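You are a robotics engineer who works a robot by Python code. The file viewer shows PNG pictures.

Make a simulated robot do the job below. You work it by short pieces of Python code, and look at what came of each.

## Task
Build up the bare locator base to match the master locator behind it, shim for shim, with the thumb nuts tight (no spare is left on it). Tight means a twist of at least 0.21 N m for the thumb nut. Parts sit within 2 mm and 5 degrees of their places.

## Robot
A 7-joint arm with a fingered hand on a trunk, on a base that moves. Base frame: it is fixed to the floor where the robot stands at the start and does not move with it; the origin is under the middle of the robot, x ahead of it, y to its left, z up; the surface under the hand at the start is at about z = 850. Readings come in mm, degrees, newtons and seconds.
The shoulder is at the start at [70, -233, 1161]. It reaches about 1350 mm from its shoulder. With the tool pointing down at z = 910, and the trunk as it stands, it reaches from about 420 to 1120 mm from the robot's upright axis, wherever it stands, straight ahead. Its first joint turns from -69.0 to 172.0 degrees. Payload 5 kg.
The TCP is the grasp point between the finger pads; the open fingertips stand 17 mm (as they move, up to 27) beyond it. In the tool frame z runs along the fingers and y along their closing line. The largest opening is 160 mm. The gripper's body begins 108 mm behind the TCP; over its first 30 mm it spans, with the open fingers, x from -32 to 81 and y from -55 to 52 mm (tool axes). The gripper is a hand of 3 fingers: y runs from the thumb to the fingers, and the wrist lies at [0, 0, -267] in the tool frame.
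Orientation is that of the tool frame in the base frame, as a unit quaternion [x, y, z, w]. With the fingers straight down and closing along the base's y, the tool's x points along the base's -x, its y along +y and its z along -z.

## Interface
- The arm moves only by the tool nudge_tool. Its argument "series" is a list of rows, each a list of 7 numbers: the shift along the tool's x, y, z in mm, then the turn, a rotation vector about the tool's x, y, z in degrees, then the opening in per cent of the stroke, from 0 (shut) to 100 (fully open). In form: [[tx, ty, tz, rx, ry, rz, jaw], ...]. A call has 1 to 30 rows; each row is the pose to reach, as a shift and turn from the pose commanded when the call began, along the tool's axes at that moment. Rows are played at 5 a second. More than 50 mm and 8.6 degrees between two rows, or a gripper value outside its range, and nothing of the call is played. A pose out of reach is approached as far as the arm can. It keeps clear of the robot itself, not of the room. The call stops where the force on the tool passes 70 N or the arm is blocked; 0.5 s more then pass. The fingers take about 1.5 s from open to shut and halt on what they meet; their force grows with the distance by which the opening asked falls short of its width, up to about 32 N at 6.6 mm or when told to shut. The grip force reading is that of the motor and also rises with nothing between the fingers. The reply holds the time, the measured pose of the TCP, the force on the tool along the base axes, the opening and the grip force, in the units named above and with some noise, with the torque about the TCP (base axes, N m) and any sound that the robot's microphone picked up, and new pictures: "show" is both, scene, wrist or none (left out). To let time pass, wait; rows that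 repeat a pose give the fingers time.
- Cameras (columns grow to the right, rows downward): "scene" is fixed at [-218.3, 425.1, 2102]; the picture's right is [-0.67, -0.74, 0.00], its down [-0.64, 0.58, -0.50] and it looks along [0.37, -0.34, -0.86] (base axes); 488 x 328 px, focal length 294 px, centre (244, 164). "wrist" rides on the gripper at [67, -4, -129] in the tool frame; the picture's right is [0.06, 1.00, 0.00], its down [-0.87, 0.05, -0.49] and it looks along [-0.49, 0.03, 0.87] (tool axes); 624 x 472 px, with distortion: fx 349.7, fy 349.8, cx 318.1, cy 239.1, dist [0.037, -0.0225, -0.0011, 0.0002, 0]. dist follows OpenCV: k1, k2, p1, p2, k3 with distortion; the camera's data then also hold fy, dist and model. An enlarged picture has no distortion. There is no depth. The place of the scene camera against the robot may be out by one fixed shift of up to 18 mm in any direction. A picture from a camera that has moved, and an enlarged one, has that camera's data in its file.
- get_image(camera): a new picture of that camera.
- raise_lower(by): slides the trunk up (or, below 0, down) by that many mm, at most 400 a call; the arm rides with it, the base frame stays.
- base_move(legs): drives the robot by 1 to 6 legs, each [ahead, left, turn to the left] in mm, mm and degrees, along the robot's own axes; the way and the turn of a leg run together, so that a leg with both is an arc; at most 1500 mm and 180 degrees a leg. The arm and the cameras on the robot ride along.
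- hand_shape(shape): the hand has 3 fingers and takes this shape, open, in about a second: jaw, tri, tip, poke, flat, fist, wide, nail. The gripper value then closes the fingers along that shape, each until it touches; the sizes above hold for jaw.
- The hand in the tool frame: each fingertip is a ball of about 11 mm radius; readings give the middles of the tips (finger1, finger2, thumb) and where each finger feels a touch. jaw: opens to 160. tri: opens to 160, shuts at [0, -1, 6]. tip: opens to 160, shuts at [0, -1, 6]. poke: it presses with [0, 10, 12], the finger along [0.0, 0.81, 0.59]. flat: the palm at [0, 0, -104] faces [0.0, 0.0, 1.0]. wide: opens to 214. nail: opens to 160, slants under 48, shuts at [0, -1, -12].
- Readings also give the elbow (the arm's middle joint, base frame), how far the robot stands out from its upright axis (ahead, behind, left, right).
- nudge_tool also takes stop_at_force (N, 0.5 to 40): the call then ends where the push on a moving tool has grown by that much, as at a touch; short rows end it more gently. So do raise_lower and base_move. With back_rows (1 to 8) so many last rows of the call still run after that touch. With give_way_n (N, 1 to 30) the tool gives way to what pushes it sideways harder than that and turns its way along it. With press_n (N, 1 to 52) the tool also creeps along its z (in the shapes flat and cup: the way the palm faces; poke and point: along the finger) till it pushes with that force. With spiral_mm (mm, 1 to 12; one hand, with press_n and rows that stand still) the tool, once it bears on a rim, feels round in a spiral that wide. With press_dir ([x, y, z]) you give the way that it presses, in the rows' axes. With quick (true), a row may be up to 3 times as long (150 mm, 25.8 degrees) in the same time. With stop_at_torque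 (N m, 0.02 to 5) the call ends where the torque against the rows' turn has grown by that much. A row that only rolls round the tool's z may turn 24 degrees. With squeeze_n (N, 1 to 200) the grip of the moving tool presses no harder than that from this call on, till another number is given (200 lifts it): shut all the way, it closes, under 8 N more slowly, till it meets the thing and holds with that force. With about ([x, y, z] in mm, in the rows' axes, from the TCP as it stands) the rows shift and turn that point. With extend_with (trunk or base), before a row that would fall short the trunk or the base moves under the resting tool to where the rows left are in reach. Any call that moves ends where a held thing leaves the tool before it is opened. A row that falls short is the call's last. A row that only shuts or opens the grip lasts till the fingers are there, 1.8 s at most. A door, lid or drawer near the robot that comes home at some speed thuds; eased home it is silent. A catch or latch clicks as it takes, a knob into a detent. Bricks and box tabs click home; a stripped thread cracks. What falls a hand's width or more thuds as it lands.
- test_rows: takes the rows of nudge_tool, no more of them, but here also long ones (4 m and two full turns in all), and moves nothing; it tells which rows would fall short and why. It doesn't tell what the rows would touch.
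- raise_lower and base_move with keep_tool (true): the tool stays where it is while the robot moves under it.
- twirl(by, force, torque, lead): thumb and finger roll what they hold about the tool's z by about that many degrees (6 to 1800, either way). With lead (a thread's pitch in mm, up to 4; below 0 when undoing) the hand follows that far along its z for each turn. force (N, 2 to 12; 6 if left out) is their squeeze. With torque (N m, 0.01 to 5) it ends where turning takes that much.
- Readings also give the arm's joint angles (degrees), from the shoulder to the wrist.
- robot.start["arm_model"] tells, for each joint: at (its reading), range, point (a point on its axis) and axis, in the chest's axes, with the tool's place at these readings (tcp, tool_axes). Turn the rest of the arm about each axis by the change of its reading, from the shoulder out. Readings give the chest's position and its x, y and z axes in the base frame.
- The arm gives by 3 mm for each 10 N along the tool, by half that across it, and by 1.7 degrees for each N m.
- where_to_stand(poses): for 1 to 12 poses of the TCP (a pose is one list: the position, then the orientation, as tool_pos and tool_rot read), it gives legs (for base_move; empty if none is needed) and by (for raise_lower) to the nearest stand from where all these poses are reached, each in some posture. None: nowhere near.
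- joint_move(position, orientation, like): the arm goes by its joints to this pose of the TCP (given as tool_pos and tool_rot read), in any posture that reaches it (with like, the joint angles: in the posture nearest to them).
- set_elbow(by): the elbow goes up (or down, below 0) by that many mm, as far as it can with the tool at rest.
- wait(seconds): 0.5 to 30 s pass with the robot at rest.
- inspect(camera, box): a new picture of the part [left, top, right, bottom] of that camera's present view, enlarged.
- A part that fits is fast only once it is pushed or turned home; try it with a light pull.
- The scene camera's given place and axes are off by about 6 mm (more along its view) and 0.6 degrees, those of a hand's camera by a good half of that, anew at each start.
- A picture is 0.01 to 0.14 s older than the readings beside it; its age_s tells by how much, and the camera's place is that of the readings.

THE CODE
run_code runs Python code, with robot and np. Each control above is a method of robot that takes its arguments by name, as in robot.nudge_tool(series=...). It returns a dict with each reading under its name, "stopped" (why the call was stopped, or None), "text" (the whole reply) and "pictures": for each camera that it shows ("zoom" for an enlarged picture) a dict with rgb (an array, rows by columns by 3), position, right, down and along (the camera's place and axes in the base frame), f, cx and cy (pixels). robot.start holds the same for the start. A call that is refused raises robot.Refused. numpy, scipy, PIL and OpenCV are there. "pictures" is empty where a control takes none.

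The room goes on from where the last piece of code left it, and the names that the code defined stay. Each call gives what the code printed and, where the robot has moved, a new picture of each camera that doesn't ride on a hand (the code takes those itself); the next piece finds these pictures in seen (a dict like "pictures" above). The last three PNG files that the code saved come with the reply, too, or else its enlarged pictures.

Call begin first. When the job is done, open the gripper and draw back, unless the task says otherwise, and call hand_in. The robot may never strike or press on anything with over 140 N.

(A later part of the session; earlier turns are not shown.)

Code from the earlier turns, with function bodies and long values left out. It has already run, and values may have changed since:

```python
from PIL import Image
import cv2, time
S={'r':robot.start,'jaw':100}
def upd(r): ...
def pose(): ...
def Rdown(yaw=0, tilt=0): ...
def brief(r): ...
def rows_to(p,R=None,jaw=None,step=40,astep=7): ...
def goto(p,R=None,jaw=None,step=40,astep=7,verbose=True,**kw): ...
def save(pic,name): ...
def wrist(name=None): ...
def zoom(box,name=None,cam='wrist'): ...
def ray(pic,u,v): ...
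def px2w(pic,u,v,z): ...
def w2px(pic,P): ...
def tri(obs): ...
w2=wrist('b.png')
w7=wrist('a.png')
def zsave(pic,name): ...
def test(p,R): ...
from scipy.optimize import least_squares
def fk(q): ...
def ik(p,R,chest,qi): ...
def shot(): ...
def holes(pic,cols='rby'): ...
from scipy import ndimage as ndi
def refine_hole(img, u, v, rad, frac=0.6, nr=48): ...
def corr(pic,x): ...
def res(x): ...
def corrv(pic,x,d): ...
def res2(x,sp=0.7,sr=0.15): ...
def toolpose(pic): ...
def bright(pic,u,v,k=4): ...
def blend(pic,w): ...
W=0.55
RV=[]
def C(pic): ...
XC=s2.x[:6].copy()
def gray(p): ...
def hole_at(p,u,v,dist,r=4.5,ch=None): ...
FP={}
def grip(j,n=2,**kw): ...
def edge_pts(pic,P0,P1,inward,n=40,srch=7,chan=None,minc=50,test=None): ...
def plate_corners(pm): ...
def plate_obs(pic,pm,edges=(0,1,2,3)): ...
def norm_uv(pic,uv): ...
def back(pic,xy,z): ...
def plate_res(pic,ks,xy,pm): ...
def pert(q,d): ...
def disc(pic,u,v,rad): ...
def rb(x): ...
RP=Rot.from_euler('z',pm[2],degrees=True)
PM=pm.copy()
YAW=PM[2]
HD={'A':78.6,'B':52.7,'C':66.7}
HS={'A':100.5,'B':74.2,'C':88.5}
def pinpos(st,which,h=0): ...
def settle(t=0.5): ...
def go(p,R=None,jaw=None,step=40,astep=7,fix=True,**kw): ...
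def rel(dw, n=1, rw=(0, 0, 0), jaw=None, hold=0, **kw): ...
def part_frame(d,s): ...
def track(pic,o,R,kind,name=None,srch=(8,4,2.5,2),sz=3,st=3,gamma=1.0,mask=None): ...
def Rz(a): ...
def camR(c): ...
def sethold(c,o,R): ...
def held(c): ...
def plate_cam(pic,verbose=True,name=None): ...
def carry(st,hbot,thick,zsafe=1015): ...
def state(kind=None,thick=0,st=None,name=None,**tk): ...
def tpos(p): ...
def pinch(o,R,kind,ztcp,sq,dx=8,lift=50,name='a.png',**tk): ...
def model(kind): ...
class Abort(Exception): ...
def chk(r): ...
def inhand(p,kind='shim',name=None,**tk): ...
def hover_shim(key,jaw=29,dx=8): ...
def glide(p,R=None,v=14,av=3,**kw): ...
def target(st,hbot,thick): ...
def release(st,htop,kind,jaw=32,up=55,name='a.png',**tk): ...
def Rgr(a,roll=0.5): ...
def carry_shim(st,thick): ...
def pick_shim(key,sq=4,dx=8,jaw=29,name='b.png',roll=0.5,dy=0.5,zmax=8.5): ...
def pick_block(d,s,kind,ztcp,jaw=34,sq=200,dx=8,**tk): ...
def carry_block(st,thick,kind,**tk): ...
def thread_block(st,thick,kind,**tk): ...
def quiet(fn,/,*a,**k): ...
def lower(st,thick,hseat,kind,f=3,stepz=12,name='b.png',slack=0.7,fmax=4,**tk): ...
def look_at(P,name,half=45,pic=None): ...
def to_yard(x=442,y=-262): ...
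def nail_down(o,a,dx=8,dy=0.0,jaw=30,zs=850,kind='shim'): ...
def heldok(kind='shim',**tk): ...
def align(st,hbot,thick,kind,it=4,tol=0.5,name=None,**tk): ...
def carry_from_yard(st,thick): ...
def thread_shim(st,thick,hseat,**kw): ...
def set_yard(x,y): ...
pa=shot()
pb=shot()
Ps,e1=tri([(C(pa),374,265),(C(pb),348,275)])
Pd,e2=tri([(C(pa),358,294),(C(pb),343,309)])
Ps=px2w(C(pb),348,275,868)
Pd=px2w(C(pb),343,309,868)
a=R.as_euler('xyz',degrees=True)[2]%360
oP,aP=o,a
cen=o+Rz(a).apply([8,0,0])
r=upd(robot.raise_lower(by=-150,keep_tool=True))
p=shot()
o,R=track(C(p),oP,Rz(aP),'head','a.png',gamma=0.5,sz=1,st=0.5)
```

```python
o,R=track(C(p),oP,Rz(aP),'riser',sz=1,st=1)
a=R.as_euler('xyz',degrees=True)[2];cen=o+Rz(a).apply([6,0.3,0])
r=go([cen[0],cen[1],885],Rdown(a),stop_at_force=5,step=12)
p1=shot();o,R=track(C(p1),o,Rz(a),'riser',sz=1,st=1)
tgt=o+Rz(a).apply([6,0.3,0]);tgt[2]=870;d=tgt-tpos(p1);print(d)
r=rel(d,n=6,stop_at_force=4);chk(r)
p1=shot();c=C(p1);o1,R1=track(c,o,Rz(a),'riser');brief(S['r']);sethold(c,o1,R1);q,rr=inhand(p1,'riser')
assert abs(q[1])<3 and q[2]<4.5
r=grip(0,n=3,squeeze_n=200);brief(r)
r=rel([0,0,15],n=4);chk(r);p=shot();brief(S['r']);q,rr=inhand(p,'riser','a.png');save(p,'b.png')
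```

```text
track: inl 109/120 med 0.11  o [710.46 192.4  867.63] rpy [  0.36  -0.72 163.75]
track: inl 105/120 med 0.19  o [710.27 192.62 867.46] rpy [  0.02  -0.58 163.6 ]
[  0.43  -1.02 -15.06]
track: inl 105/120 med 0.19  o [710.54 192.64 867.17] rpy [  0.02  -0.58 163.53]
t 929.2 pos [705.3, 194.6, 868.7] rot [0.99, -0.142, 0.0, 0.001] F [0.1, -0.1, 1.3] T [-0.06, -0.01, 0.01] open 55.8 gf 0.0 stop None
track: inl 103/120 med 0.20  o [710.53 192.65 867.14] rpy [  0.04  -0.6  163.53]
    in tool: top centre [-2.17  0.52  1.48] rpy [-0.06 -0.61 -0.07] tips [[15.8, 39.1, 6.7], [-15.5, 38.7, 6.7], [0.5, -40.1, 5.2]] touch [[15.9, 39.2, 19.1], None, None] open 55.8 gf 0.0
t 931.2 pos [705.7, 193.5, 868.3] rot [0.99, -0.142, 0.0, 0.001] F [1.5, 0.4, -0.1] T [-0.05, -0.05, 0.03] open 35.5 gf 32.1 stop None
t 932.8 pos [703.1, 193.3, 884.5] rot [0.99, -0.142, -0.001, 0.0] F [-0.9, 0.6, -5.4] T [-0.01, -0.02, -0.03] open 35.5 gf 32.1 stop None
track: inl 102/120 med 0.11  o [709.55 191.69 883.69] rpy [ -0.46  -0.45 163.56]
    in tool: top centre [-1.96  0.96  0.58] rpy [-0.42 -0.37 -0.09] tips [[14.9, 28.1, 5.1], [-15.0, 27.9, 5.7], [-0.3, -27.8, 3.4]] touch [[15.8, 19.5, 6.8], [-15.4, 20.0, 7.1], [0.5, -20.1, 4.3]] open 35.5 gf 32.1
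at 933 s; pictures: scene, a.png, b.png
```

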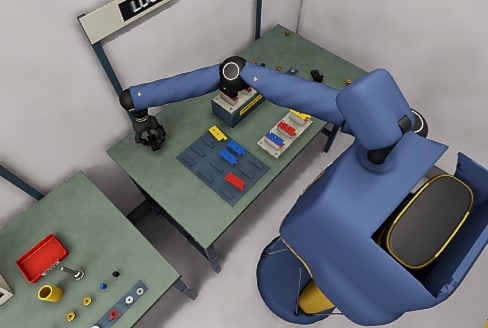

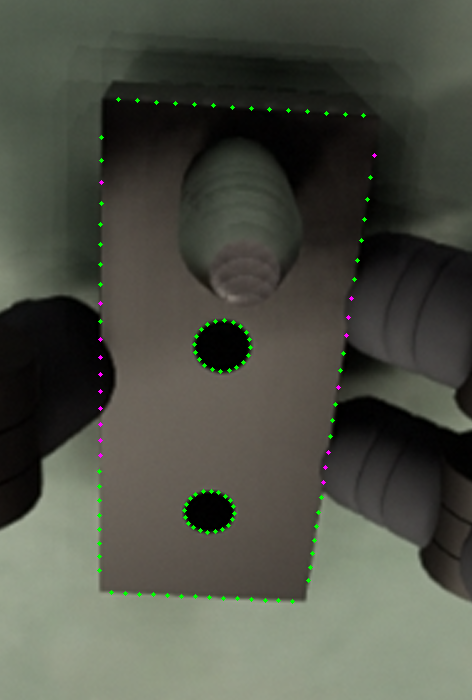

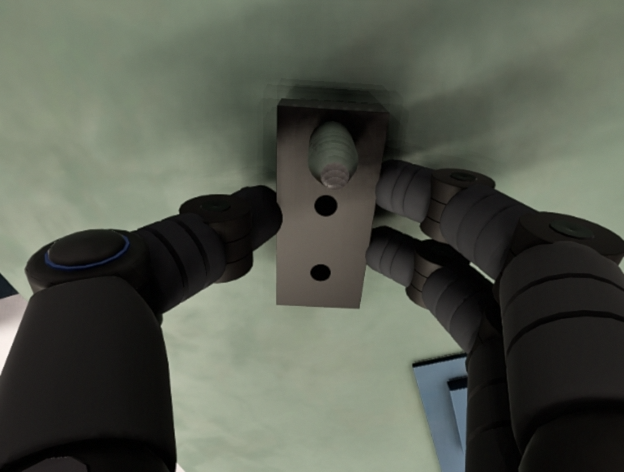

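```python
glide([650,150,925],Rdown(150),v=12);quiet(heldok,'riser')
glide([620,120,925],Rdown(80),v=12,av=4)
glide([600,100,925],Rdown(YAW),v=12,av=4);quiet(heldok,'riser')
r=upd(robot.raise_lower(by=150,keep_tool=True));brief(r);chk(r);print(r['joint angles'],r['elbow'],r['chest position']);settle()
quiet(heldok,'riser')
glide([435,-100,935],v=16);quiet(heldok,'riser')
pt,Rt=target('B',HS['B']+6,18);print(pt)
glide([435,pt[1]+10,pt[2]+12],Rt,v=16);quiet(heldok,'riser')
glide(pt+[0,0,10],Rt,v=12,stop_at_force=8)
glide(pt,Rt,v=5,stop_at_force=5);quiet(heldok,'riser');save(wrist(),'a.png')
```

```text
in tool: top centre [-1.78  0.86  0.09] rpy [-0.24  0.15  0.04]
    in tool: top centre [-1.91  0.87  0.52] rpy [-0.3  -0.2   0.02]
t 949.5 pos [598.7, 98.4, 924.1] rot [-0.043, 0.999, -0.001, -0.002] F [-0.1, -0.5, -5.0] T [-0.02, -0.03, -0.01] open 35.5 gf 32.2 stop None
[89.2, -2.1, -118.0, 70.1, -63.3, 8.2, 69.2] [412.1, -243.8, 1473.9] [-205.8, -60.3, 1499.2]
    in tool: top centre [-2.    0.78  0.72] rpy [-0.29 -0.26 -0.02]
    in tool: top centre [-2.01  0.75  0.69] rpy [-0.46 -0.11 -0.06]
[ 300.75 -341.77  963.92]
    in tool: top centre [-1.88  0.75  0.55] rpy [-1.23 -0.45 -0.08]
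    in tool: top centre [-1.9  -0.01  0.86] rpy [ 0.51 -1.03 -0.07]
at 970 s; pictures: scene, a.png
```

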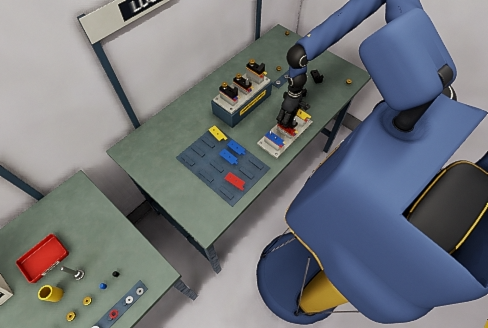

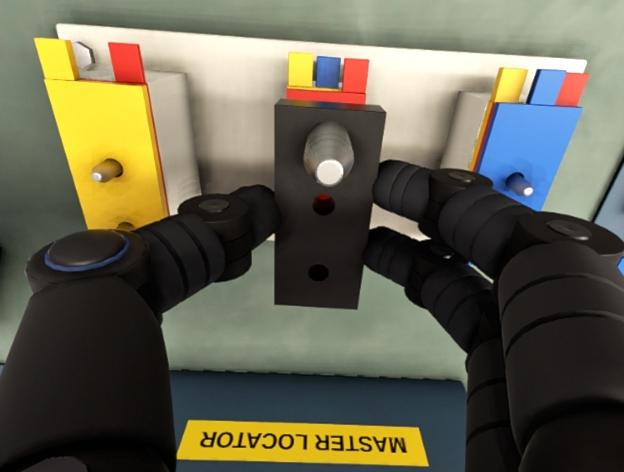

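```python
def plate_obs(pic,pm,edges=(0,1,2,3)):
    cs=plate_corners(pm);cen=cs.mean(0);out=[]
    for k in edges:
        P0,P1=cs[k],cs[(k+1)%4];inw=cen-(P0+P1)/2;inw/=np.linalg.norm(inw)
        pts=edge_pts(pic,P0,P1,inw,n=40,srch=5,chan=lambda im:im.min(2),test=lambda lo,hi:hi>110 and lo>15)
        out+=[(k,u,v) for u,v in pts]
    return out
TIPS=['Ad','Bd','Cd','As','Bs','Cs']
def plate_cam(pic,verbose=True,name=None):
    c=C(pic);po=plate_obs(c,PM);d=np.zeros(6);to=[]
    for k in TIPS:
        P=pinpos(k[0],k[1],(HD if k[1]=='d' else HS)[k[0]]);dist=(P-c['position'])@c['along'];u,v=w2px(c,P)[0]
        if not(20<u<604 and 20<v<452) or dist<60: continue
        rad=(1.8 if k[1]=='d' else 3.0)*350/dist;g=ndi.gaussian_filter(c['rgb'].min(2).astype(float),rad*0.5);kk=4
        sub=g[int(v)-kk:int(v)+kk+2,int(u)-kk:int(u)+kk+2]
        if sub.max()<110: continue
        a_,b_=np.unravel_index(sub.argmax(),sub.shape)
        try: h=disc(c,int(u)-kk+b_,int(v)-kk+a_,rad)
        except Exception: h=None
        if h and np.hypot(h[0]-u,h[1]-v)<5 and 0.8<max(h[2:])/2/rad<1.45 and min(h[2:])/max(h[2:])>0.55: to.append((k,P,h[0],h[1]))
    if len(po)>=10:
        ks=np.array([o[0] for o in po]);xy=norm_uv(c,[o[1:] for o in po])
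        def f(d):
            cc=pert(c,d)
            return np.concatenate([plate_res(cc,ks,xy,PM)/0.3]+[np.tile((w2px(cc,P)[0]-[u,v])/0.7,3) for k,P,u,v in to]+[d[:2]/1.5,[d[2]/0.7],d[3:5]/0.08,[d[5]/0.2]])
        d=least_squares(f,d,loss='soft_l1',f_scale=2).x;d=least_squares(f,d,loss='cauchy',f_scale=1).x
        e=np.abs(f(d)[:len(ks)])*0.3
        if verbose: print('plate: inl',np.bincount(ks[e<0.4],minlength=4),'of',len(ks),'corr',d,[(k,(w2px(pert(c,d),P)[0]-[u,v]).round(1)) for k,P,u,v in to])
    else: print('plate: too few edges')
    return pert(c,d)
p=shot();c=plate_cam(p);o,R=track(c,*held(c),'riser','a.png',srch=(3,2,2));print(RP.inv().apply(o-pinpos('B','d')))
```

```text
plate: inl [40  1  1  1] of 48 corr [-0.   -0.31 -0.71  0.04 -0.02  0.04] [('Ad', array([-0. , -0.2])), ('Cd', array([-0.2, -0.2]))]
track: inl 97/120 med 0.19  o [ 294.48 -342.37  961.6 ] rpy [ 1.22 -0.88  4.83]
[-0.53 -0.71 97.08]
at 970 s; pictures: scene, a.png
```

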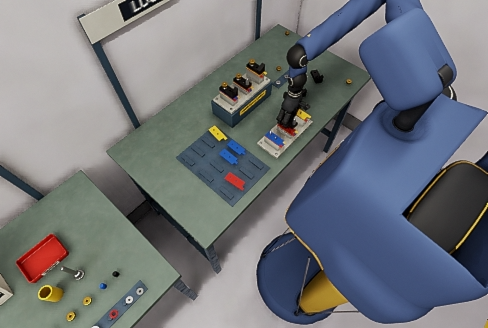

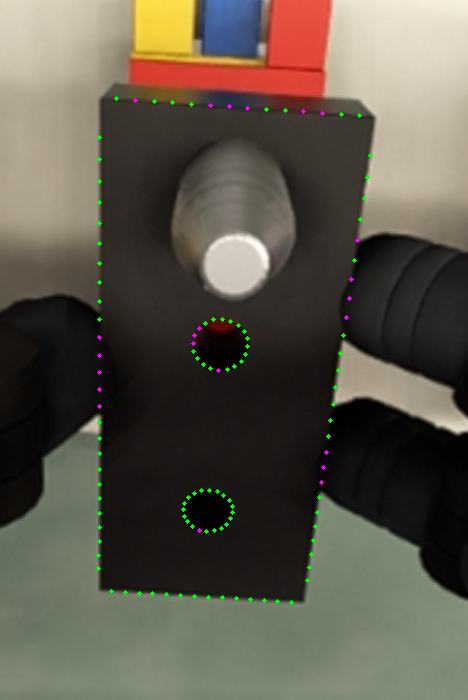

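```python
quiet(thread_block,'B',18,'riser')
left=quiet(lower,'B',18,39,'riser',f=8,stepz=12,fmax=0)
```

```text
err [ 0.21  0.43 -2.33] rot [-1.2   0.79  0.12]
  err [-0.34 -0.26 -0.44] rot [0.01 0.33 0.11]
t 973.6 pos [301.1, -340.4, 951.0] rot [-0.043, 0.999, -0.006, -0.006] F [0.7, 0.0, -6.2] T [-0.05, -0.04, -0.01] open 35.0 gf 31.9 stop None
   part in station frame [ 0.19  0.59 85.85] bottom 67.9 F [-0.1, 0.0, -6.2] T [-0.01, -0.03, 0.0]
   off [0.2  0.68] left 28.9 F [0.1, -0.7, -5.4] open 35.0
   off [0.17 0.01] left 16.6 F [-0.9, -0.5, -6.0] open 35.0
   off [-0.11  0.22] left 5.5 F [0.3, 0.7, -4.8] open 35.0
   off [-0.23  0.62] left -0.2 F [2.0, 0.4, -5.0] open 35.0
at 980 s; pictures: scene, a.png, b.png
```

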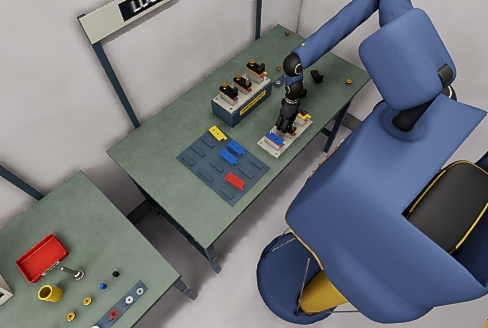

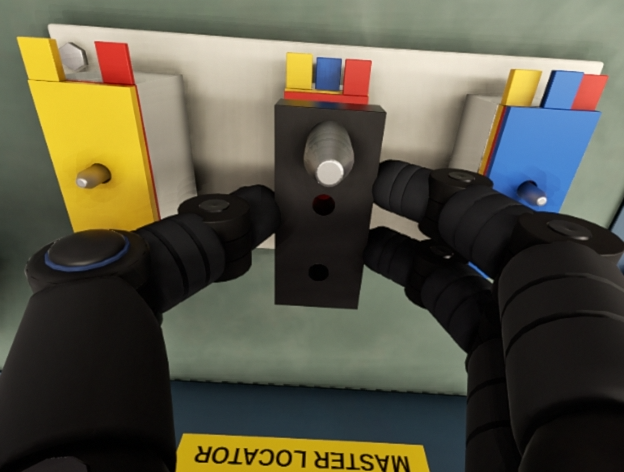

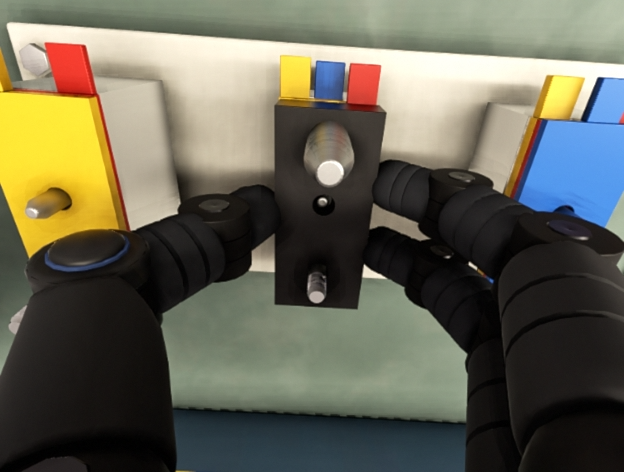

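```python
def setdown(n=3):
    for i in range(n):
        r=rel([0,0,-1.2],n=2,stop_at_force=7);r=settle();print(r['tool_pos'],r['wrist_force'])
        if r['wrist_force'][2]>-1.5: break
setdown()
quiet(release,'B',57,'riser',jaw=30,up=80,name='c.png')
go([450,-560,1010],Rdown(0),fix=False,jaw=25)
go([530,-570,915],Rdown(0,-10),fix=False,step=20)
p=shot();save(p,'a.png');zsave(look_at(FP['w1'],None,25,p),'b.png')
```

```text
[302.1, -341.3, 922.8] [1.3, -0.8, -1.0]
seated at [-0.34  0.18 56.39] expected 57
at 993 s; pictures: scene, c.png, a.png, b.png
```

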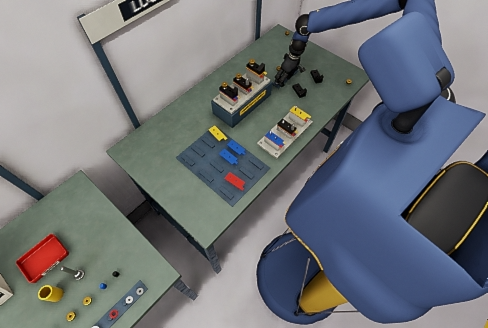

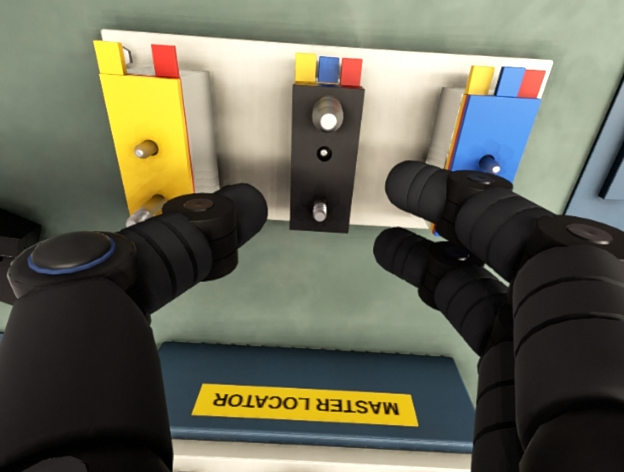

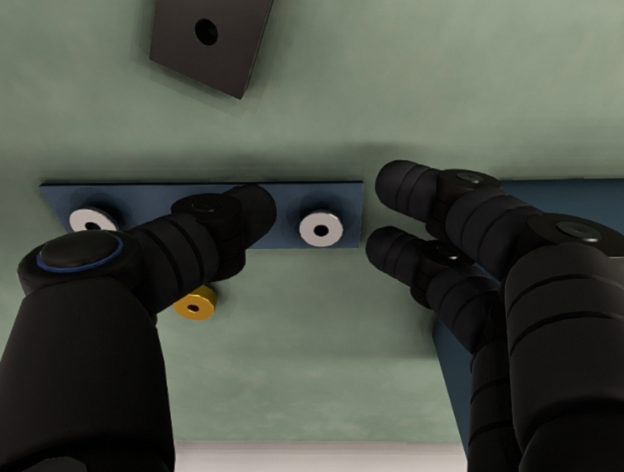

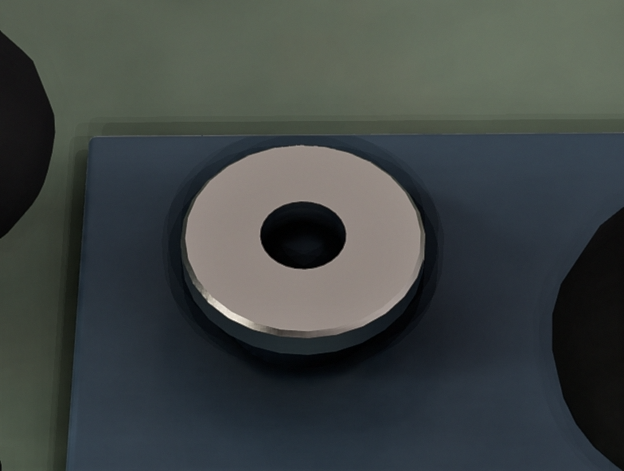

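```python
pw=p
print('tray',tri([(C(RV[5]),193,139),(C(RV[4]),166,289),(C(pw),41,184)]),tri([(C(RV[5]),449,134),(C(RV[4]),367,283),(C(pw),363,181)]),tri([(C(RV[5]),447,202),(C(RV[4]),369,333),(C(pw),359,247)]))
print('master plate corners',tri([(C(w7),173,181),(C(w2),186,251)]),'box',tri([(C(w7),168,171),(C(w2),181,242)]))
def ring_model(Ro,Ri,n=36):
    pts=[];tan=[]
    for r_,m in ((Ro,n),(Ri,24)):
        for a in np.linspace(0,2*np.pi,m,endpoint=False): pts.append([r_*np.cos(a),r_*np.sin(a),0]);tan.append([-np.sin(a),np.cos(a),0])
    return np.array(pts),np.array(tan)
_model=model
RW=(12.3,4.5);RN=(14,3.5)
def model(kind):
    if kind=='washer': return ring_model(*RW)
    if kind=='nut': return ring_model(*RN)
    return _model(kind)
z=look_at(FP['w1'],None,25,pw);zc=corr(dict(z,tp=pw['tp'],tq=pw['tq']),XC) 
cz=dict(z);cz.pop('dist',None)
for nm,(u,v) in {'L':(624-425,472-245),'R':(624-181,472-245),'hl':(624-346,472-236),'hr':(624-260,472-236)}.items(): print(nm,px2w(cz,u,v,866.5))
print({k:v for k,v in z.items() if k!='rgb'})
o,R=track(C(pw),FP['w1'],Rz(0),'washer','a.png',srch=(3,2,2),sz=0.3,st=0.3)
```

```text
tray (array([ 562.46, -735.43,  851.84]), [0.52, 0.97, 0.61]) (array([ 546.9 , -546.1 ,  850.92]), [0.15, 0.41, 0.28]) (array([ 596.82, -540.69,  852.34]), [0.74, 0.32, 0.85])
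master plate corners (array([ 554.95, -477.03,  944.91]), [0.19, 0.19]) box (array([ 546.42, -483.1 ,  939.59]), [0.46, 0.46])
L [ 567.7 -578.3  866.5]
R [ 565.82 -552.97  866.5 ]
hl [ 568.28 -570.02  866.5 ]
hr [ 567.62 -561.06  866.5 ]
{'position': array([ 441.3, -573.7, 1028.4]), 'right': array([-0.06,  1.  , -0.01]), 'down': array([0.77, 0.06, 0.64]), 'along': array([ 0.64,  0.03, -0.77]), 'f': 1967.9, 'cx': 303.9, 'cy': 283.7, 'age_s': 0.044}
track: inl 45/60 med 0.21  o [ 566.94 -569.14  873.61] rpy [ 0.15 -0.   -0.46]
at 993 s; pictures: a.png
```

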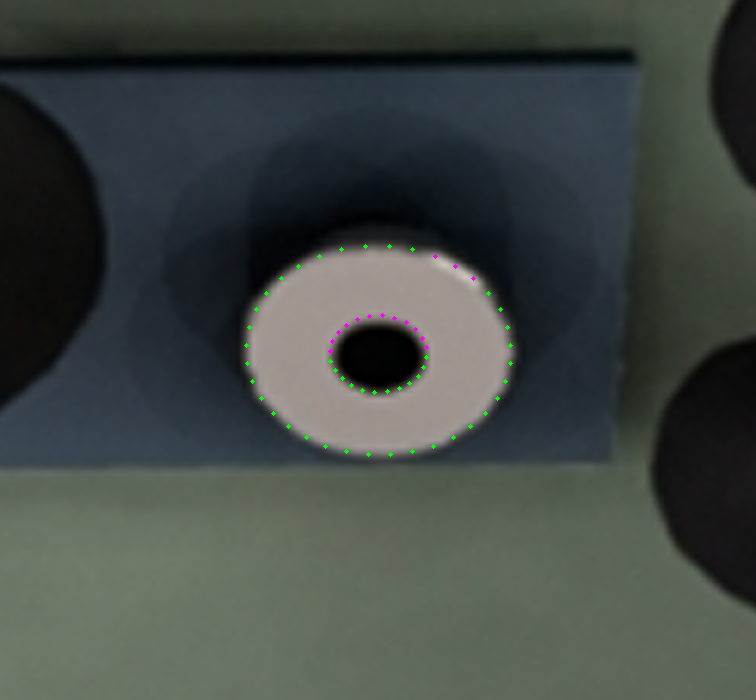

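```python
def ring(c,P,r_guess,pol,ch=None,name=None,srch=4,n=48):
    # circle of given plane height P[2]; pol=+1: brighter outside, -1: brighter inside
    g=gray(c) if ch is None else ch(c['rgb'].astype(float))
    P=np.array(P,float);r=r_guess
    for sr in (srch,2,1.2):
        ang=np.linspace(0,2*np.pi,n,endpoint=False);U=np.stack([np.cos(ang),np.sin(ang),0*ang],1)
        k=(P-c['position'])@c['along']/c['f'];rr=r+np.arange(-sr-1.0,sr+1.0,0.04)
        rr=rr[rr>0.3]
        uv=w2px(c,(P+U[:,None,:]*rr[None,:,None]).reshape(-1,3)).reshape(n,len(rr),2)
        pr=ndi.map_coordinates(g,[uv[...,1],uv[...,0]],order=1,mode='nearest')
        G=pol*ndi.gaussian_filter1d(pr,0.5*k/0.04,axis=1,order=1)/0.04*k
        j=G[:,10:-10].argmax(1)+10;gg=G[np.arange(n),j];ok=(gg>max(3,0.25*np.percentile(gg,75)))&(j>10)&(j<len(rr)-11)
        pts=(P+U*rr[j][:,None])[ok]
        if len(pts)<12: return None
        f=lambda x:(np.hypot(pts[:,0]-x[0],pts[:,1]-x[1])-x[2])/0.1
        x=least_squares(f,[P[0],P[1],r],loss='soft_l1').x;x=least_squares(f,x,loss='cauchy').x;P[:2]=x[:2];r=x[2]
    return P,r,int((np.abs(f(x))<2.5).sum())
def washer_at(c,P,verbose=True):
    a=ring(c,P,12.5,-1,srch=4);b=ring(c,a[0] if a else P,4.5,1,srch=1.5)
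    if verbose: print('  washer outer',a,'hole',b)
    return a,b
rel([0,0,50],n=3)
go([560,-600,975],Rdown(90),fix=False,jaw=24)
Pw=FP['w1'].copy();Pw[2]=866.5
tg=Pw-Rdown(90).apply([0,2,0])
go([tg[0],tg[1],892],Rdown(90),step=15,stop_at_force=4);print(S['r']['joint angles'],S['r']['fingertips'])
p=shot();save(p,'a.png');a_,b_=washer_at(C(p),Pw)
```

```text
[91.4, 50.9, -121.9, 83.3, -59.5, 3.7, -57.3] [[15.0, 29.8, 6.2], [-14.9, 29.2, 5.5], [-0.1, -31.6, 5.0]]
  washer outer (array([ 572.51, -567.96,  866.5 ]), np.float64(12.865603995933387), 44) hole (array([ 572.48, -567.7 ,  866.5 ]), np.float64(4.424532271992762), 48)
at 1004 s; pictures: scene, a.png
```

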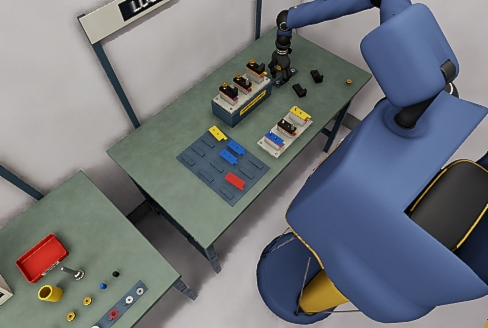

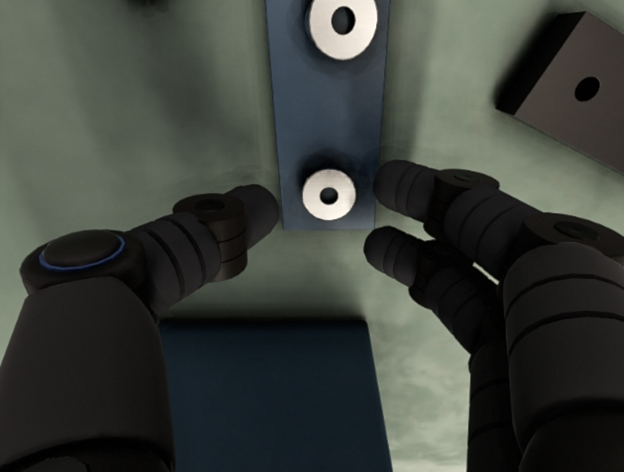

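```python
def ring_inhand(p,name=None):
    c=C(p);o,R=held(c);a,b=washer_at(c,o,False)
    tp,tR=toolpose(blend(p,W))
    print('  in tool',tR.inv().apply(b[0]-tp),'outer',tR.inv().apply(a[0]-tp),'R %.2f r %.2f'%(a[1],b[1]),a[2],b[2],'open',S['r']['opening'],'touch',S['r'].get('touch'))
    sethold(c,b[0],Rz(0))
    if name: save(zoom([250,170,400,290]),name)
    return a,b
def pick_washer(Pw,yaw):
    Rw=Rgr(yaw,0.8);grip(17,2)
    for k in range(3):
        p=shot();a_,b_=washer_at(C(p),Pw);Pw=b_[0];tg=Pw-Rw.apply([0,2,0]);tg[2]=886;d=tg-tpos(p);print('  off',d)
        if np.linalg.norm(d[:2])<0.7 and abs(d[2])<2: break
        goto(pose()[0]+d,Rw,verbose=False,stop_at_force=3)
    r=rel([0,0,-13],n=6,stop_at_force=2.5);chk(r)
    r=upd(robot.nudge_tool(series=[[0,0,0,0,0,0,S['jaw']]]*6,press_n=2));brief(r);print(r.get('touch'))
    p=shot();sethold(C(p),Pw,Rz(0));ring_inhand(p)
    if tpos(p)[2]>873: raise Abort('not down')
    r=grip(0,n=3,squeeze_n=4);brief(r);print(r['fingertips'])
    ring_inhand(shot())
    r=rel([0,0,6],n=3);chk(r);p=shot();ring_inhand(p,'a.png');save(p,'b.png')
pick_washer(b_[0],90)
```

```text
washer outer (array([ 572.45, -567.96,  866.5 ]), np.float64(12.880294000939346), 42) hole (array([ 572.44, -567.7 ,  866.5 ]), np.float64(4.420348177408453), 48)
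  off [-1.23  0.21 -6.92]
  washer outer (array([ 572.15, -569.  ,  866.5 ]), np.float64(12.624724497082225), 38) hole (array([ 572.17, -568.93,  866.5 ]), np.float64(4.407673754307297), 48)
  off [-0.22 -0.92  1.44]
  washer outer (array([ 573.04, -568.79,  866.5 ]), np.float64(12.580869987259735), 35) hole (array([ 573.06, -568.77,  866.5 ]), np.float64(4.391343185438423), 48)
  off [0.2  0.07 0.44]
t 1010.9 pos [574.0, -569.9, 872.7] rot [-0.706, 0.708, 0.006, -0.005] F [0.6, 0.7, 2.0] T [-0.01, 0.06, 0.0] open 28.1 gf 0.1 stop None
[[15.6, 22.3, 18.6], [-14.6, 21.9, 18.7], None]
  in tool [-1.09  1.59  6.25] outer [-1.07  1.62  6.25] R 12.67 r 4.44 39 48 open 28.1 touch [[16.0, 22.5, 18.1], [-14.4, 22.4, 18.1], None]
t 1012.7 pos [573.8, -570.2, 872.4] rot [-0.705, 0.709, 0.006, -0.006] F [1.3, -0.4, 2.0] T [0.01, 0.03, 0.04] open 18.0 gf 4.4 stop None
[[15.1, 13.3, 6.1], [-15.3, 17.1, 5.9], [-0.1, -23.1, 5.5]]
  in tool [-2.6   0.44  6.23] outer [-2.56  0.4   6.23] R 12.61 r 4.43 30 48 open 18.0 touch [[9.0, 7.1, 6.1], [-11.4, 14.0, 15.0], [3.1, -19.0, 12.0]]
  in tool [-2.65  1.08  6.24] outer [-2.51  1.11  6.24] R 12.53 r 4.39 25 48 open 17.9 touch [[8.5, 7.1, 5.7], [-8.0, 11.6, 5.4], [-0.8, -12.5, 4.9]]
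at 1015 s; pictures: scene, a.png, b.png
```

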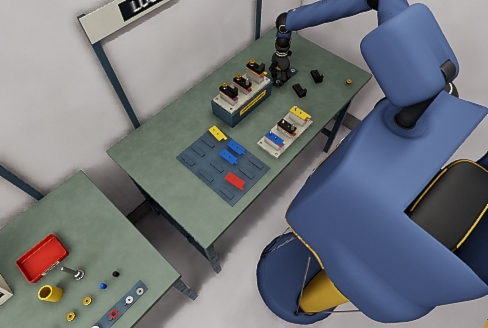

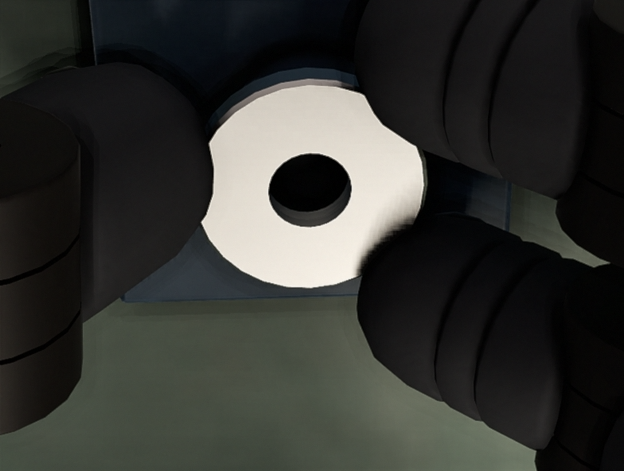

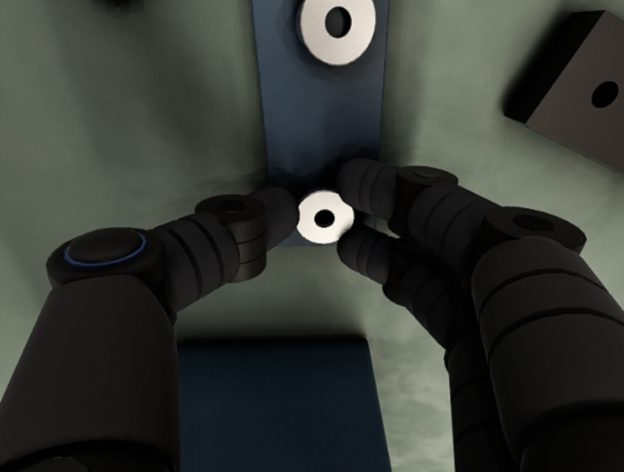

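```python
def ringok(name=None):
    p=shot()
    if S['r']['opening']<12 or sum(t is not None for t in (S['r'].get('touch') or []))<2: raise Abort('lost')
    return ring_inhand(p,name)
def ring_target(st,htop,Rt):
    p=shot();c=C(p);o,_=held(c);p0,R0=pose();dR=Rt*R0.inv()
    return pinpos(st,'s',htop)+dR.apply(p0-o)
def carry_ring(st,htop,Rt=None):
    Rt=Rt or Rgr(YAW,0.8);p0=pose()[0]
    glide([p0[0],p0[1],925],v=10);ringok()
    glide([455,-530,930],v=12)
    pt=ring_target(st,htop,Rt)
    glide([450,-525,max(pt[2]+22,960)],Rt,v=12,av=4);ringok()
    glide([440,pt[1]+8,pt[2]+22],Rt,v=12);ringok()
    pt=ring_target(st,htop,Rt)
    glide(pt+[0,0,20],Rt,v=12)
    glide(pt,Rt,v=5,stop_at_force=3)
carry_ring('B',HS['B']+4+6)
ringok('a.png');p=shot();save(p,'b.png');c=plate_cam(p);print(RP.inv().apply(held(c)[0]-pinpos('B','s')))
```

```text
in tool [-2.4   0.87  6.24] outer [-2.41  0.77  6.24] R 12.50 r 4.42 30 48 open 16.6 touch [[8.7, 6.6, 6.5], [-8.2, 11.1, 6.2], [-1.3, -11.9, 4.8]]
  in tool [-2.38  0.9   6.24] outer [-2.27  0.86  6.24] R 12.41 r 4.47 18 46 open 16.6 touch [[8.8, 7.3, 5.5], [-8.2, 10.6, 5.8], [-1.4, -11.3, 4.9]]
  in tool [-2.4   0.9   6.24] outer [-2.48  0.78  6.24] R 12.43 r 4.47 24 48 open 16.6 touch [[8.7, 6.8, 6.1], [-7.4, 10.9, 6.9], [-1.4, -12.7, 5.6]]
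  in tool [-2.42  0.93  6.24] outer [-2.28  1.06  6.24] R 12.51 r 4.43 20 48 open 16.6 touch [[9.7, 6.3, 6.2], [-8.6, 11.2, 6.9], [-1.1, -11.9, 4.1]]
plate: too few edges
[ 1.3   0.46 84.  ]
at 1039 s; pictures: scene, a.png, b.png
```

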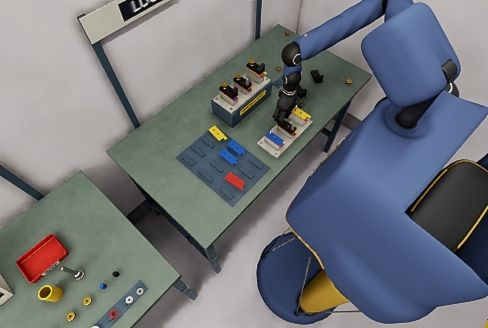

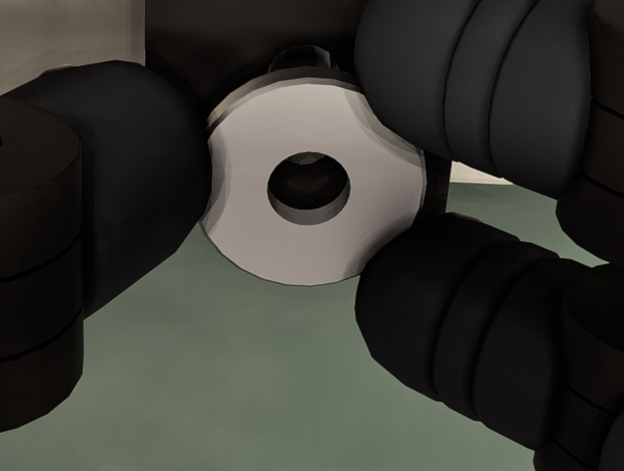

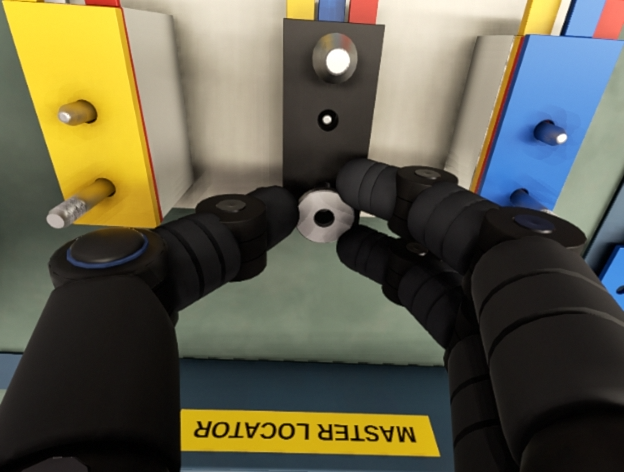

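```python
def plate_cam(pic,verbose=True,name=None,skip=()):
    c=C(pic);po=plate_obs(c,PM);d=np.zeros(6);to=[]
    for k in TIPS:
        if k in skip: continue
        P=pinpos(k[0],k[1],(HD if k[1]=='d' else HS)[k[0]]);dist=(P-c['position'])@c['along'];u,v=w2px(c,P)[0]
        if not(20<u<604 and 20<v<452) or dist<60: continue
        rad=(1.8 if k[1]=='d' else 3.0)*350/dist;g=ndi.gaussian_filter(c['rgb'].min(2).astype(float),rad*0.5);kk=4
        sub=g[int(v)-kk:int(v)+kk+2,int(u)-kk:int(u)+kk+2]
        if sub.max()<90: continue
        a_,b_=np.unravel_index(sub.argmax(),sub.shape)
        try: h=disc(c,int(u)-kk+b_,int(v)-kk+a_,rad)
        except Exception: h=None
        if h and np.hypot(h[0]-u,h[1]-v)<6 and 0.75<max(h[2:])/2/rad<1.45 and min(h[2:])/max(h[2:])>0.55: to.append((k,P,h[0],h[1]))
    if len(po)<10: po=[]
    if po or to:
        ks=np.array([o[0] for o in po],int);xy=norm_uv(c,[o[1:] for o in po]) if po else None
        def f(d):
            cc=pert(c,d)
            return np.concatenate([plate_res(cc,ks,xy,PM)/0.3 if po else []]+[np.tile((w2px(cc,P)[0]-[u,v])/0.9,3) for k,P,u,v in to]+[d[:2]/1.5,[d[2]/0.7],d[3:5]/0.08,[d[5]/0.2]])
        d=least_squares(f,d,loss='soft_l1',f_scale=2).x;d=least_squares(f,d,loss='cauchy',f_scale=1).x
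        e=np.abs(f(d)[:len(ks)])*0.3
        if verbose: print('plate: inl',np.bincount(ks[e<0.4],minlength=4),'of',len(ks),'corr',d,[(k,(w2px(pert(c,d),P)[0]-[u,v]).round(1)) for k,P,u,v in to])
    else: print('plate: no landmarks')
    return pert(c,d)
def align_ring(st,htop,meas,it=4,tol=0.45):
    for k in range(it+1):
        p=shot();meas(p);c=plate_cam(p,skip=(st+'s',));o,_=held(c);err=pinpos(st,'s',htop)-o;print('  err',err)
        if (np.linalg.norm(err[:2])<tol and abs(err[2])<1.2) or k==it: break
        if np.linalg.norm(err)>9: raise Abort('align')
        r=rel(err*(1 if k==0 else 0.75),n=2,stop_at_force=2.5);chk(r)
    return p
p=align_ring('B',HS['B']+4+2.5,ring_inhand);save(zoom([250,170,400,290]),'a.png')
```

```text
in tool [-2.42  0.92  6.24] outer [-2.3   1.04  6.24] R 12.50 r 4.43 17 48 open 16.6 touch [[9.0, 7.6, 5.3], [-7.6, 11.0, 7.4], [-1.9, -11.8, 4.8]]
plate: inl [0 0 0 0] of 0 corr [ 0.91 -0.04 -1.16 -0.02  0.01  0.02] [('Ad', array([-0.2, -0.5])), ('Bd', array([-0.1, -0. ])), ('Cd', array([-0.1,  0.1])), ('As', array([0.5, 1.9]))]
  err [-2.07 -0.51 -2.13]
  in tool [-2.39  0.92  6.24] outer [-2.31  1.07  6.24] R 12.51 r 4.43 17 48 open 16.6 touch [[8.7, 7.1, 5.4], [-7.8, 11.0, 7.2], [-1.1, -12.5, 4.9]]
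plate: inl [0 0 0 0] of 0 corr [-0.25  0.78 -1.19 -0.01  0.02  0.07] [('Ad', array([-0.2, -0.9])), ('Bd', array([-0.1, -0.1])), ('Cd', array([-0.1,  0.1])), ('As', array([0.6, 0.9]))]
  err [ 0.2   0.43 -0.11]
  in tool [-2.39  0.91  6.24] outer [-2.3   1.02  6.24] R 12.50 r 4.43 18 48 open 16.6 touch [[8.9, 7.2, 6.2], [-8.0, 10.8, 7.2], [-0.5, -11.9, 5.3]]
plate: inl [0 0 0 0] of 0 corr [-0.29  0.07 -1.18 -0.02  0.02  0.17] [('Bd', array([ 0.1, -0.6])), ('Cd', array([-0.1,  0.1])), ('As', array([0.1, 0.2]))]
  err [-0.24 -0.55  0.22]
  in tool [-2.39  0.92  6.24] outer [-2.32  1.04  6.24] R 12.50 r 4.42 17 48 open 16.6 touch [[9.0, 7.5, 5.8], [-7.7, 11.2, 6.9], [-0.8, -11.6, 5.3]]
plate: inl [0 0 0 0] of 0 corr [ 1.05  0.72 -0.5  -0.01  0.01  0.06] [('Ad', array([-0.2, -0.7])), ('Bd', array([-0.1, -0.1])), ('Cd', array([-0.1,  0.1])), ('As', array([0.5, 1. ]))]
  err [ 0.28  0.58 -0.24]
  in tool [-2.39  0.91  6.24] outer [-2.3   1.02  6.24] R 12.50 r 4.43 18 48 open 16.6 touch [[8.9, 6.5, 5.9], [-7.2, 10.5, 7.1], [-0.9, -12.9, 5.3]]
plate: inl [0 0 0 0] of 0 corr [ 0.31  0.35  0.1  -0.01  0.01  0.06] [('Ad', array([-0.3, -0.6])), ('Bd', array([-0.2,  0.1])), ('Cd', array([ 0., -0.])), ('As', array([0.4, 2. ]))]
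  err [ 0.21 -0.27  0.22]
at 1045 s; pictures: scene, a.png
```

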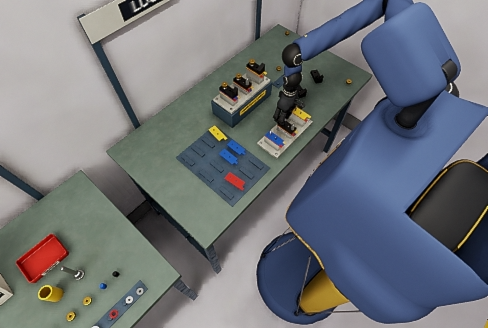

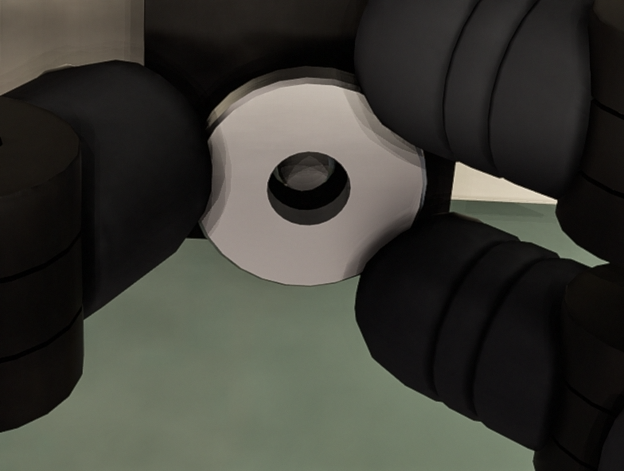

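```python
r=rel([0,0,-10.5],n=8,stop_at_force=2);brief(r);chk(r)
p=shot();save(zoom([250,170,400,290]),'a.png');c=plate_cam(p,skip=('Bs',));print(RP.inv().apply(held(c)[0]-pinpos('B','s')))
```

```text
t 1046.6 pos [323.9, -340.1, 941.1] rot [-0.041, 0.999, 0.007, 0.001] F [1.2, 0.1, -0.2] T [-0.01, -0.03, 0.02] open 17.8 gf 3.0 stop None
plate: inl [0 0 0 0] of 0 corr [ 0.93  0.53 -0.61 -0.01  0.    0.01] [('Ad', array([-0.1, -0.5])), ('Bd', array([-0.1,  0. ])), ('Cd', array([-0.1,  0. ])), ('As', array([0.2, 2.3]))]
[-0.82  0.09 70.15]
at 1047 s; pictures: scene, a.png
```

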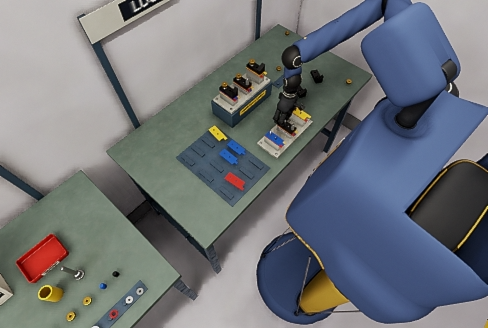

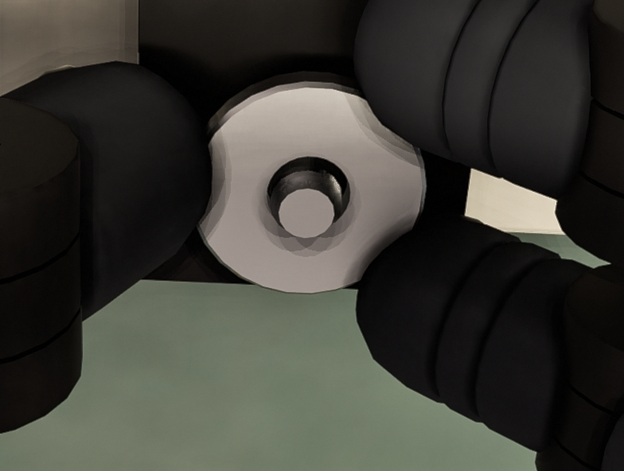

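```python
r=grip(22,2);r=rel([0,0,30],n=4,stop_at_force=4);chk(r)
p=shot();zsave(look_at(pinpos('B','s',62),None,22,p),'a.png');c=plate_cam(p,verbose=False);print(washer_at(c,pinpos('B','s',61)),pinpos('B','s',61))
go(pose()[0]+[0,0,40],fix=False)
go([480,-620,1005],Rdown(0),fix=False,jaw=25)
go([610,-657,900],Rdown(0,-25),fix=False,step=20)
p=shot();pn=p;save(p,'c.png');zsave(look_at(FP['n1']-[0,0,7],None,22,p),'b.png')
```

```text
washer outer (array([ 328.37, -338.93,  925.52]), np.float64(12.868907318770503), 47) hole (array([ 327.39, -339.75,  925.52]), np.float64(3.361624472355002), 25)
((array([ 328.37, -338.93,  925.52]), np.float64(12.868907318770503), 47), (array([ 327.39, -339.75,  925.52]), np.float64(3.361624472355002), 25)) [ 327.88 -338.76  925.52]
at 1058 s; pictures: scene, a.png, c.png, b.png
```

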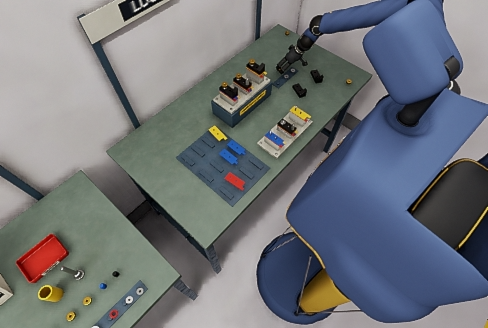

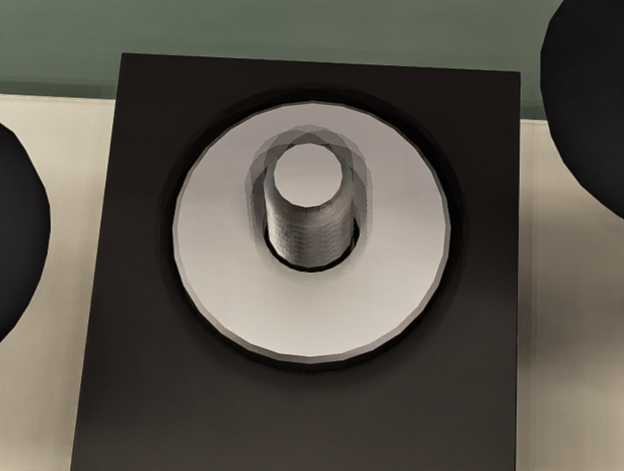

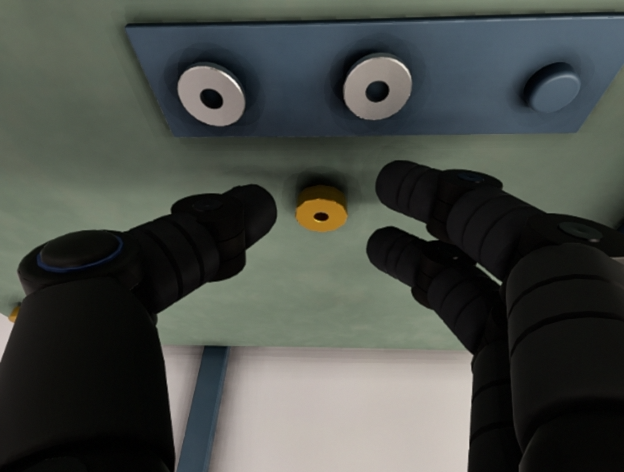

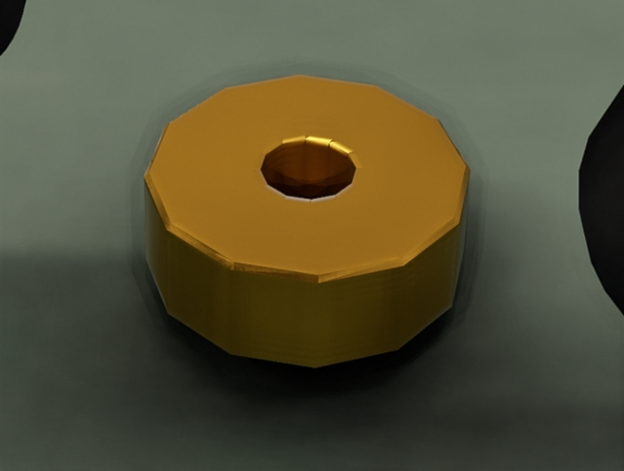

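```python
go([620,-660,960],Rdown(0),fix=False)
r=upd(robot.hand_shape(shape='tip'));S['jaw']=100;grip(24,2)
brass=lambda im:im[...,0]-0.8*im[...,2]
def nut_at(c,P,verbose=True):
    b=ring(c,P,4.0,1,ch=brass,srch=3.0)
    a=ring(c,b[0] if b else P,14.6,-1,ch=brass,srch=2.5)
    if verbose: print('  nut outer',a,'hole',b)
    return a,b
def draw_ring(c,lst,name,k=6):
    u,v=w2px(c,lst[0][0])[0];M=np.array([[k,0,360-k*u],[0,k,300-k*v]]);im=cv2.warpAffine(c['rgb'],M,(720,600),flags=cv2.INTER_CUBIC)
    for P,r_,_ in lst:
        an=np.linspace(0,2*np.pi,40)
        for q in w2px(c,P+r_*np.stack([np.cos(an),np.sin(an),0*an],1)): cv2.circle(im,(int(round(k*(q[0]-u)+360)),int(round(k*(q[1]-v)+300))),1,(0,255,0),-1)
    Image.fromarray(im).save(name)
Pn=FP['n1'].copy();Pn[2]=866.3
go([Pn[0],Pn[1]-2,892],Rgr(0,0.8),step=15,stop_at_force=4);print(S['r']['joint angles'],S['r']['fingertips'])
p=shot();save(p,'b.png');a_,b_=nut_at(C(p),Pn);draw_ring(C(p),[a_,b_],'a.png')
```

```text
[86.7, 47.2, -116.2, 61.9, -62.7, 11.5, 17.8] [[15.3, 30.0, 7.2], [-15.0, 29.3, 5.7], [-0.2, -31.0, 5.1]]
  nut outer (array([ 651.11, -656.25,  866.3 ]), np.float64(14.555696394485045), 40) hole (array([ 651.24, -656.18,  866.3 ]), np.float64(4.125127434797583), 48)
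at 1069 s; pictures: scene, b.png, a.png
```

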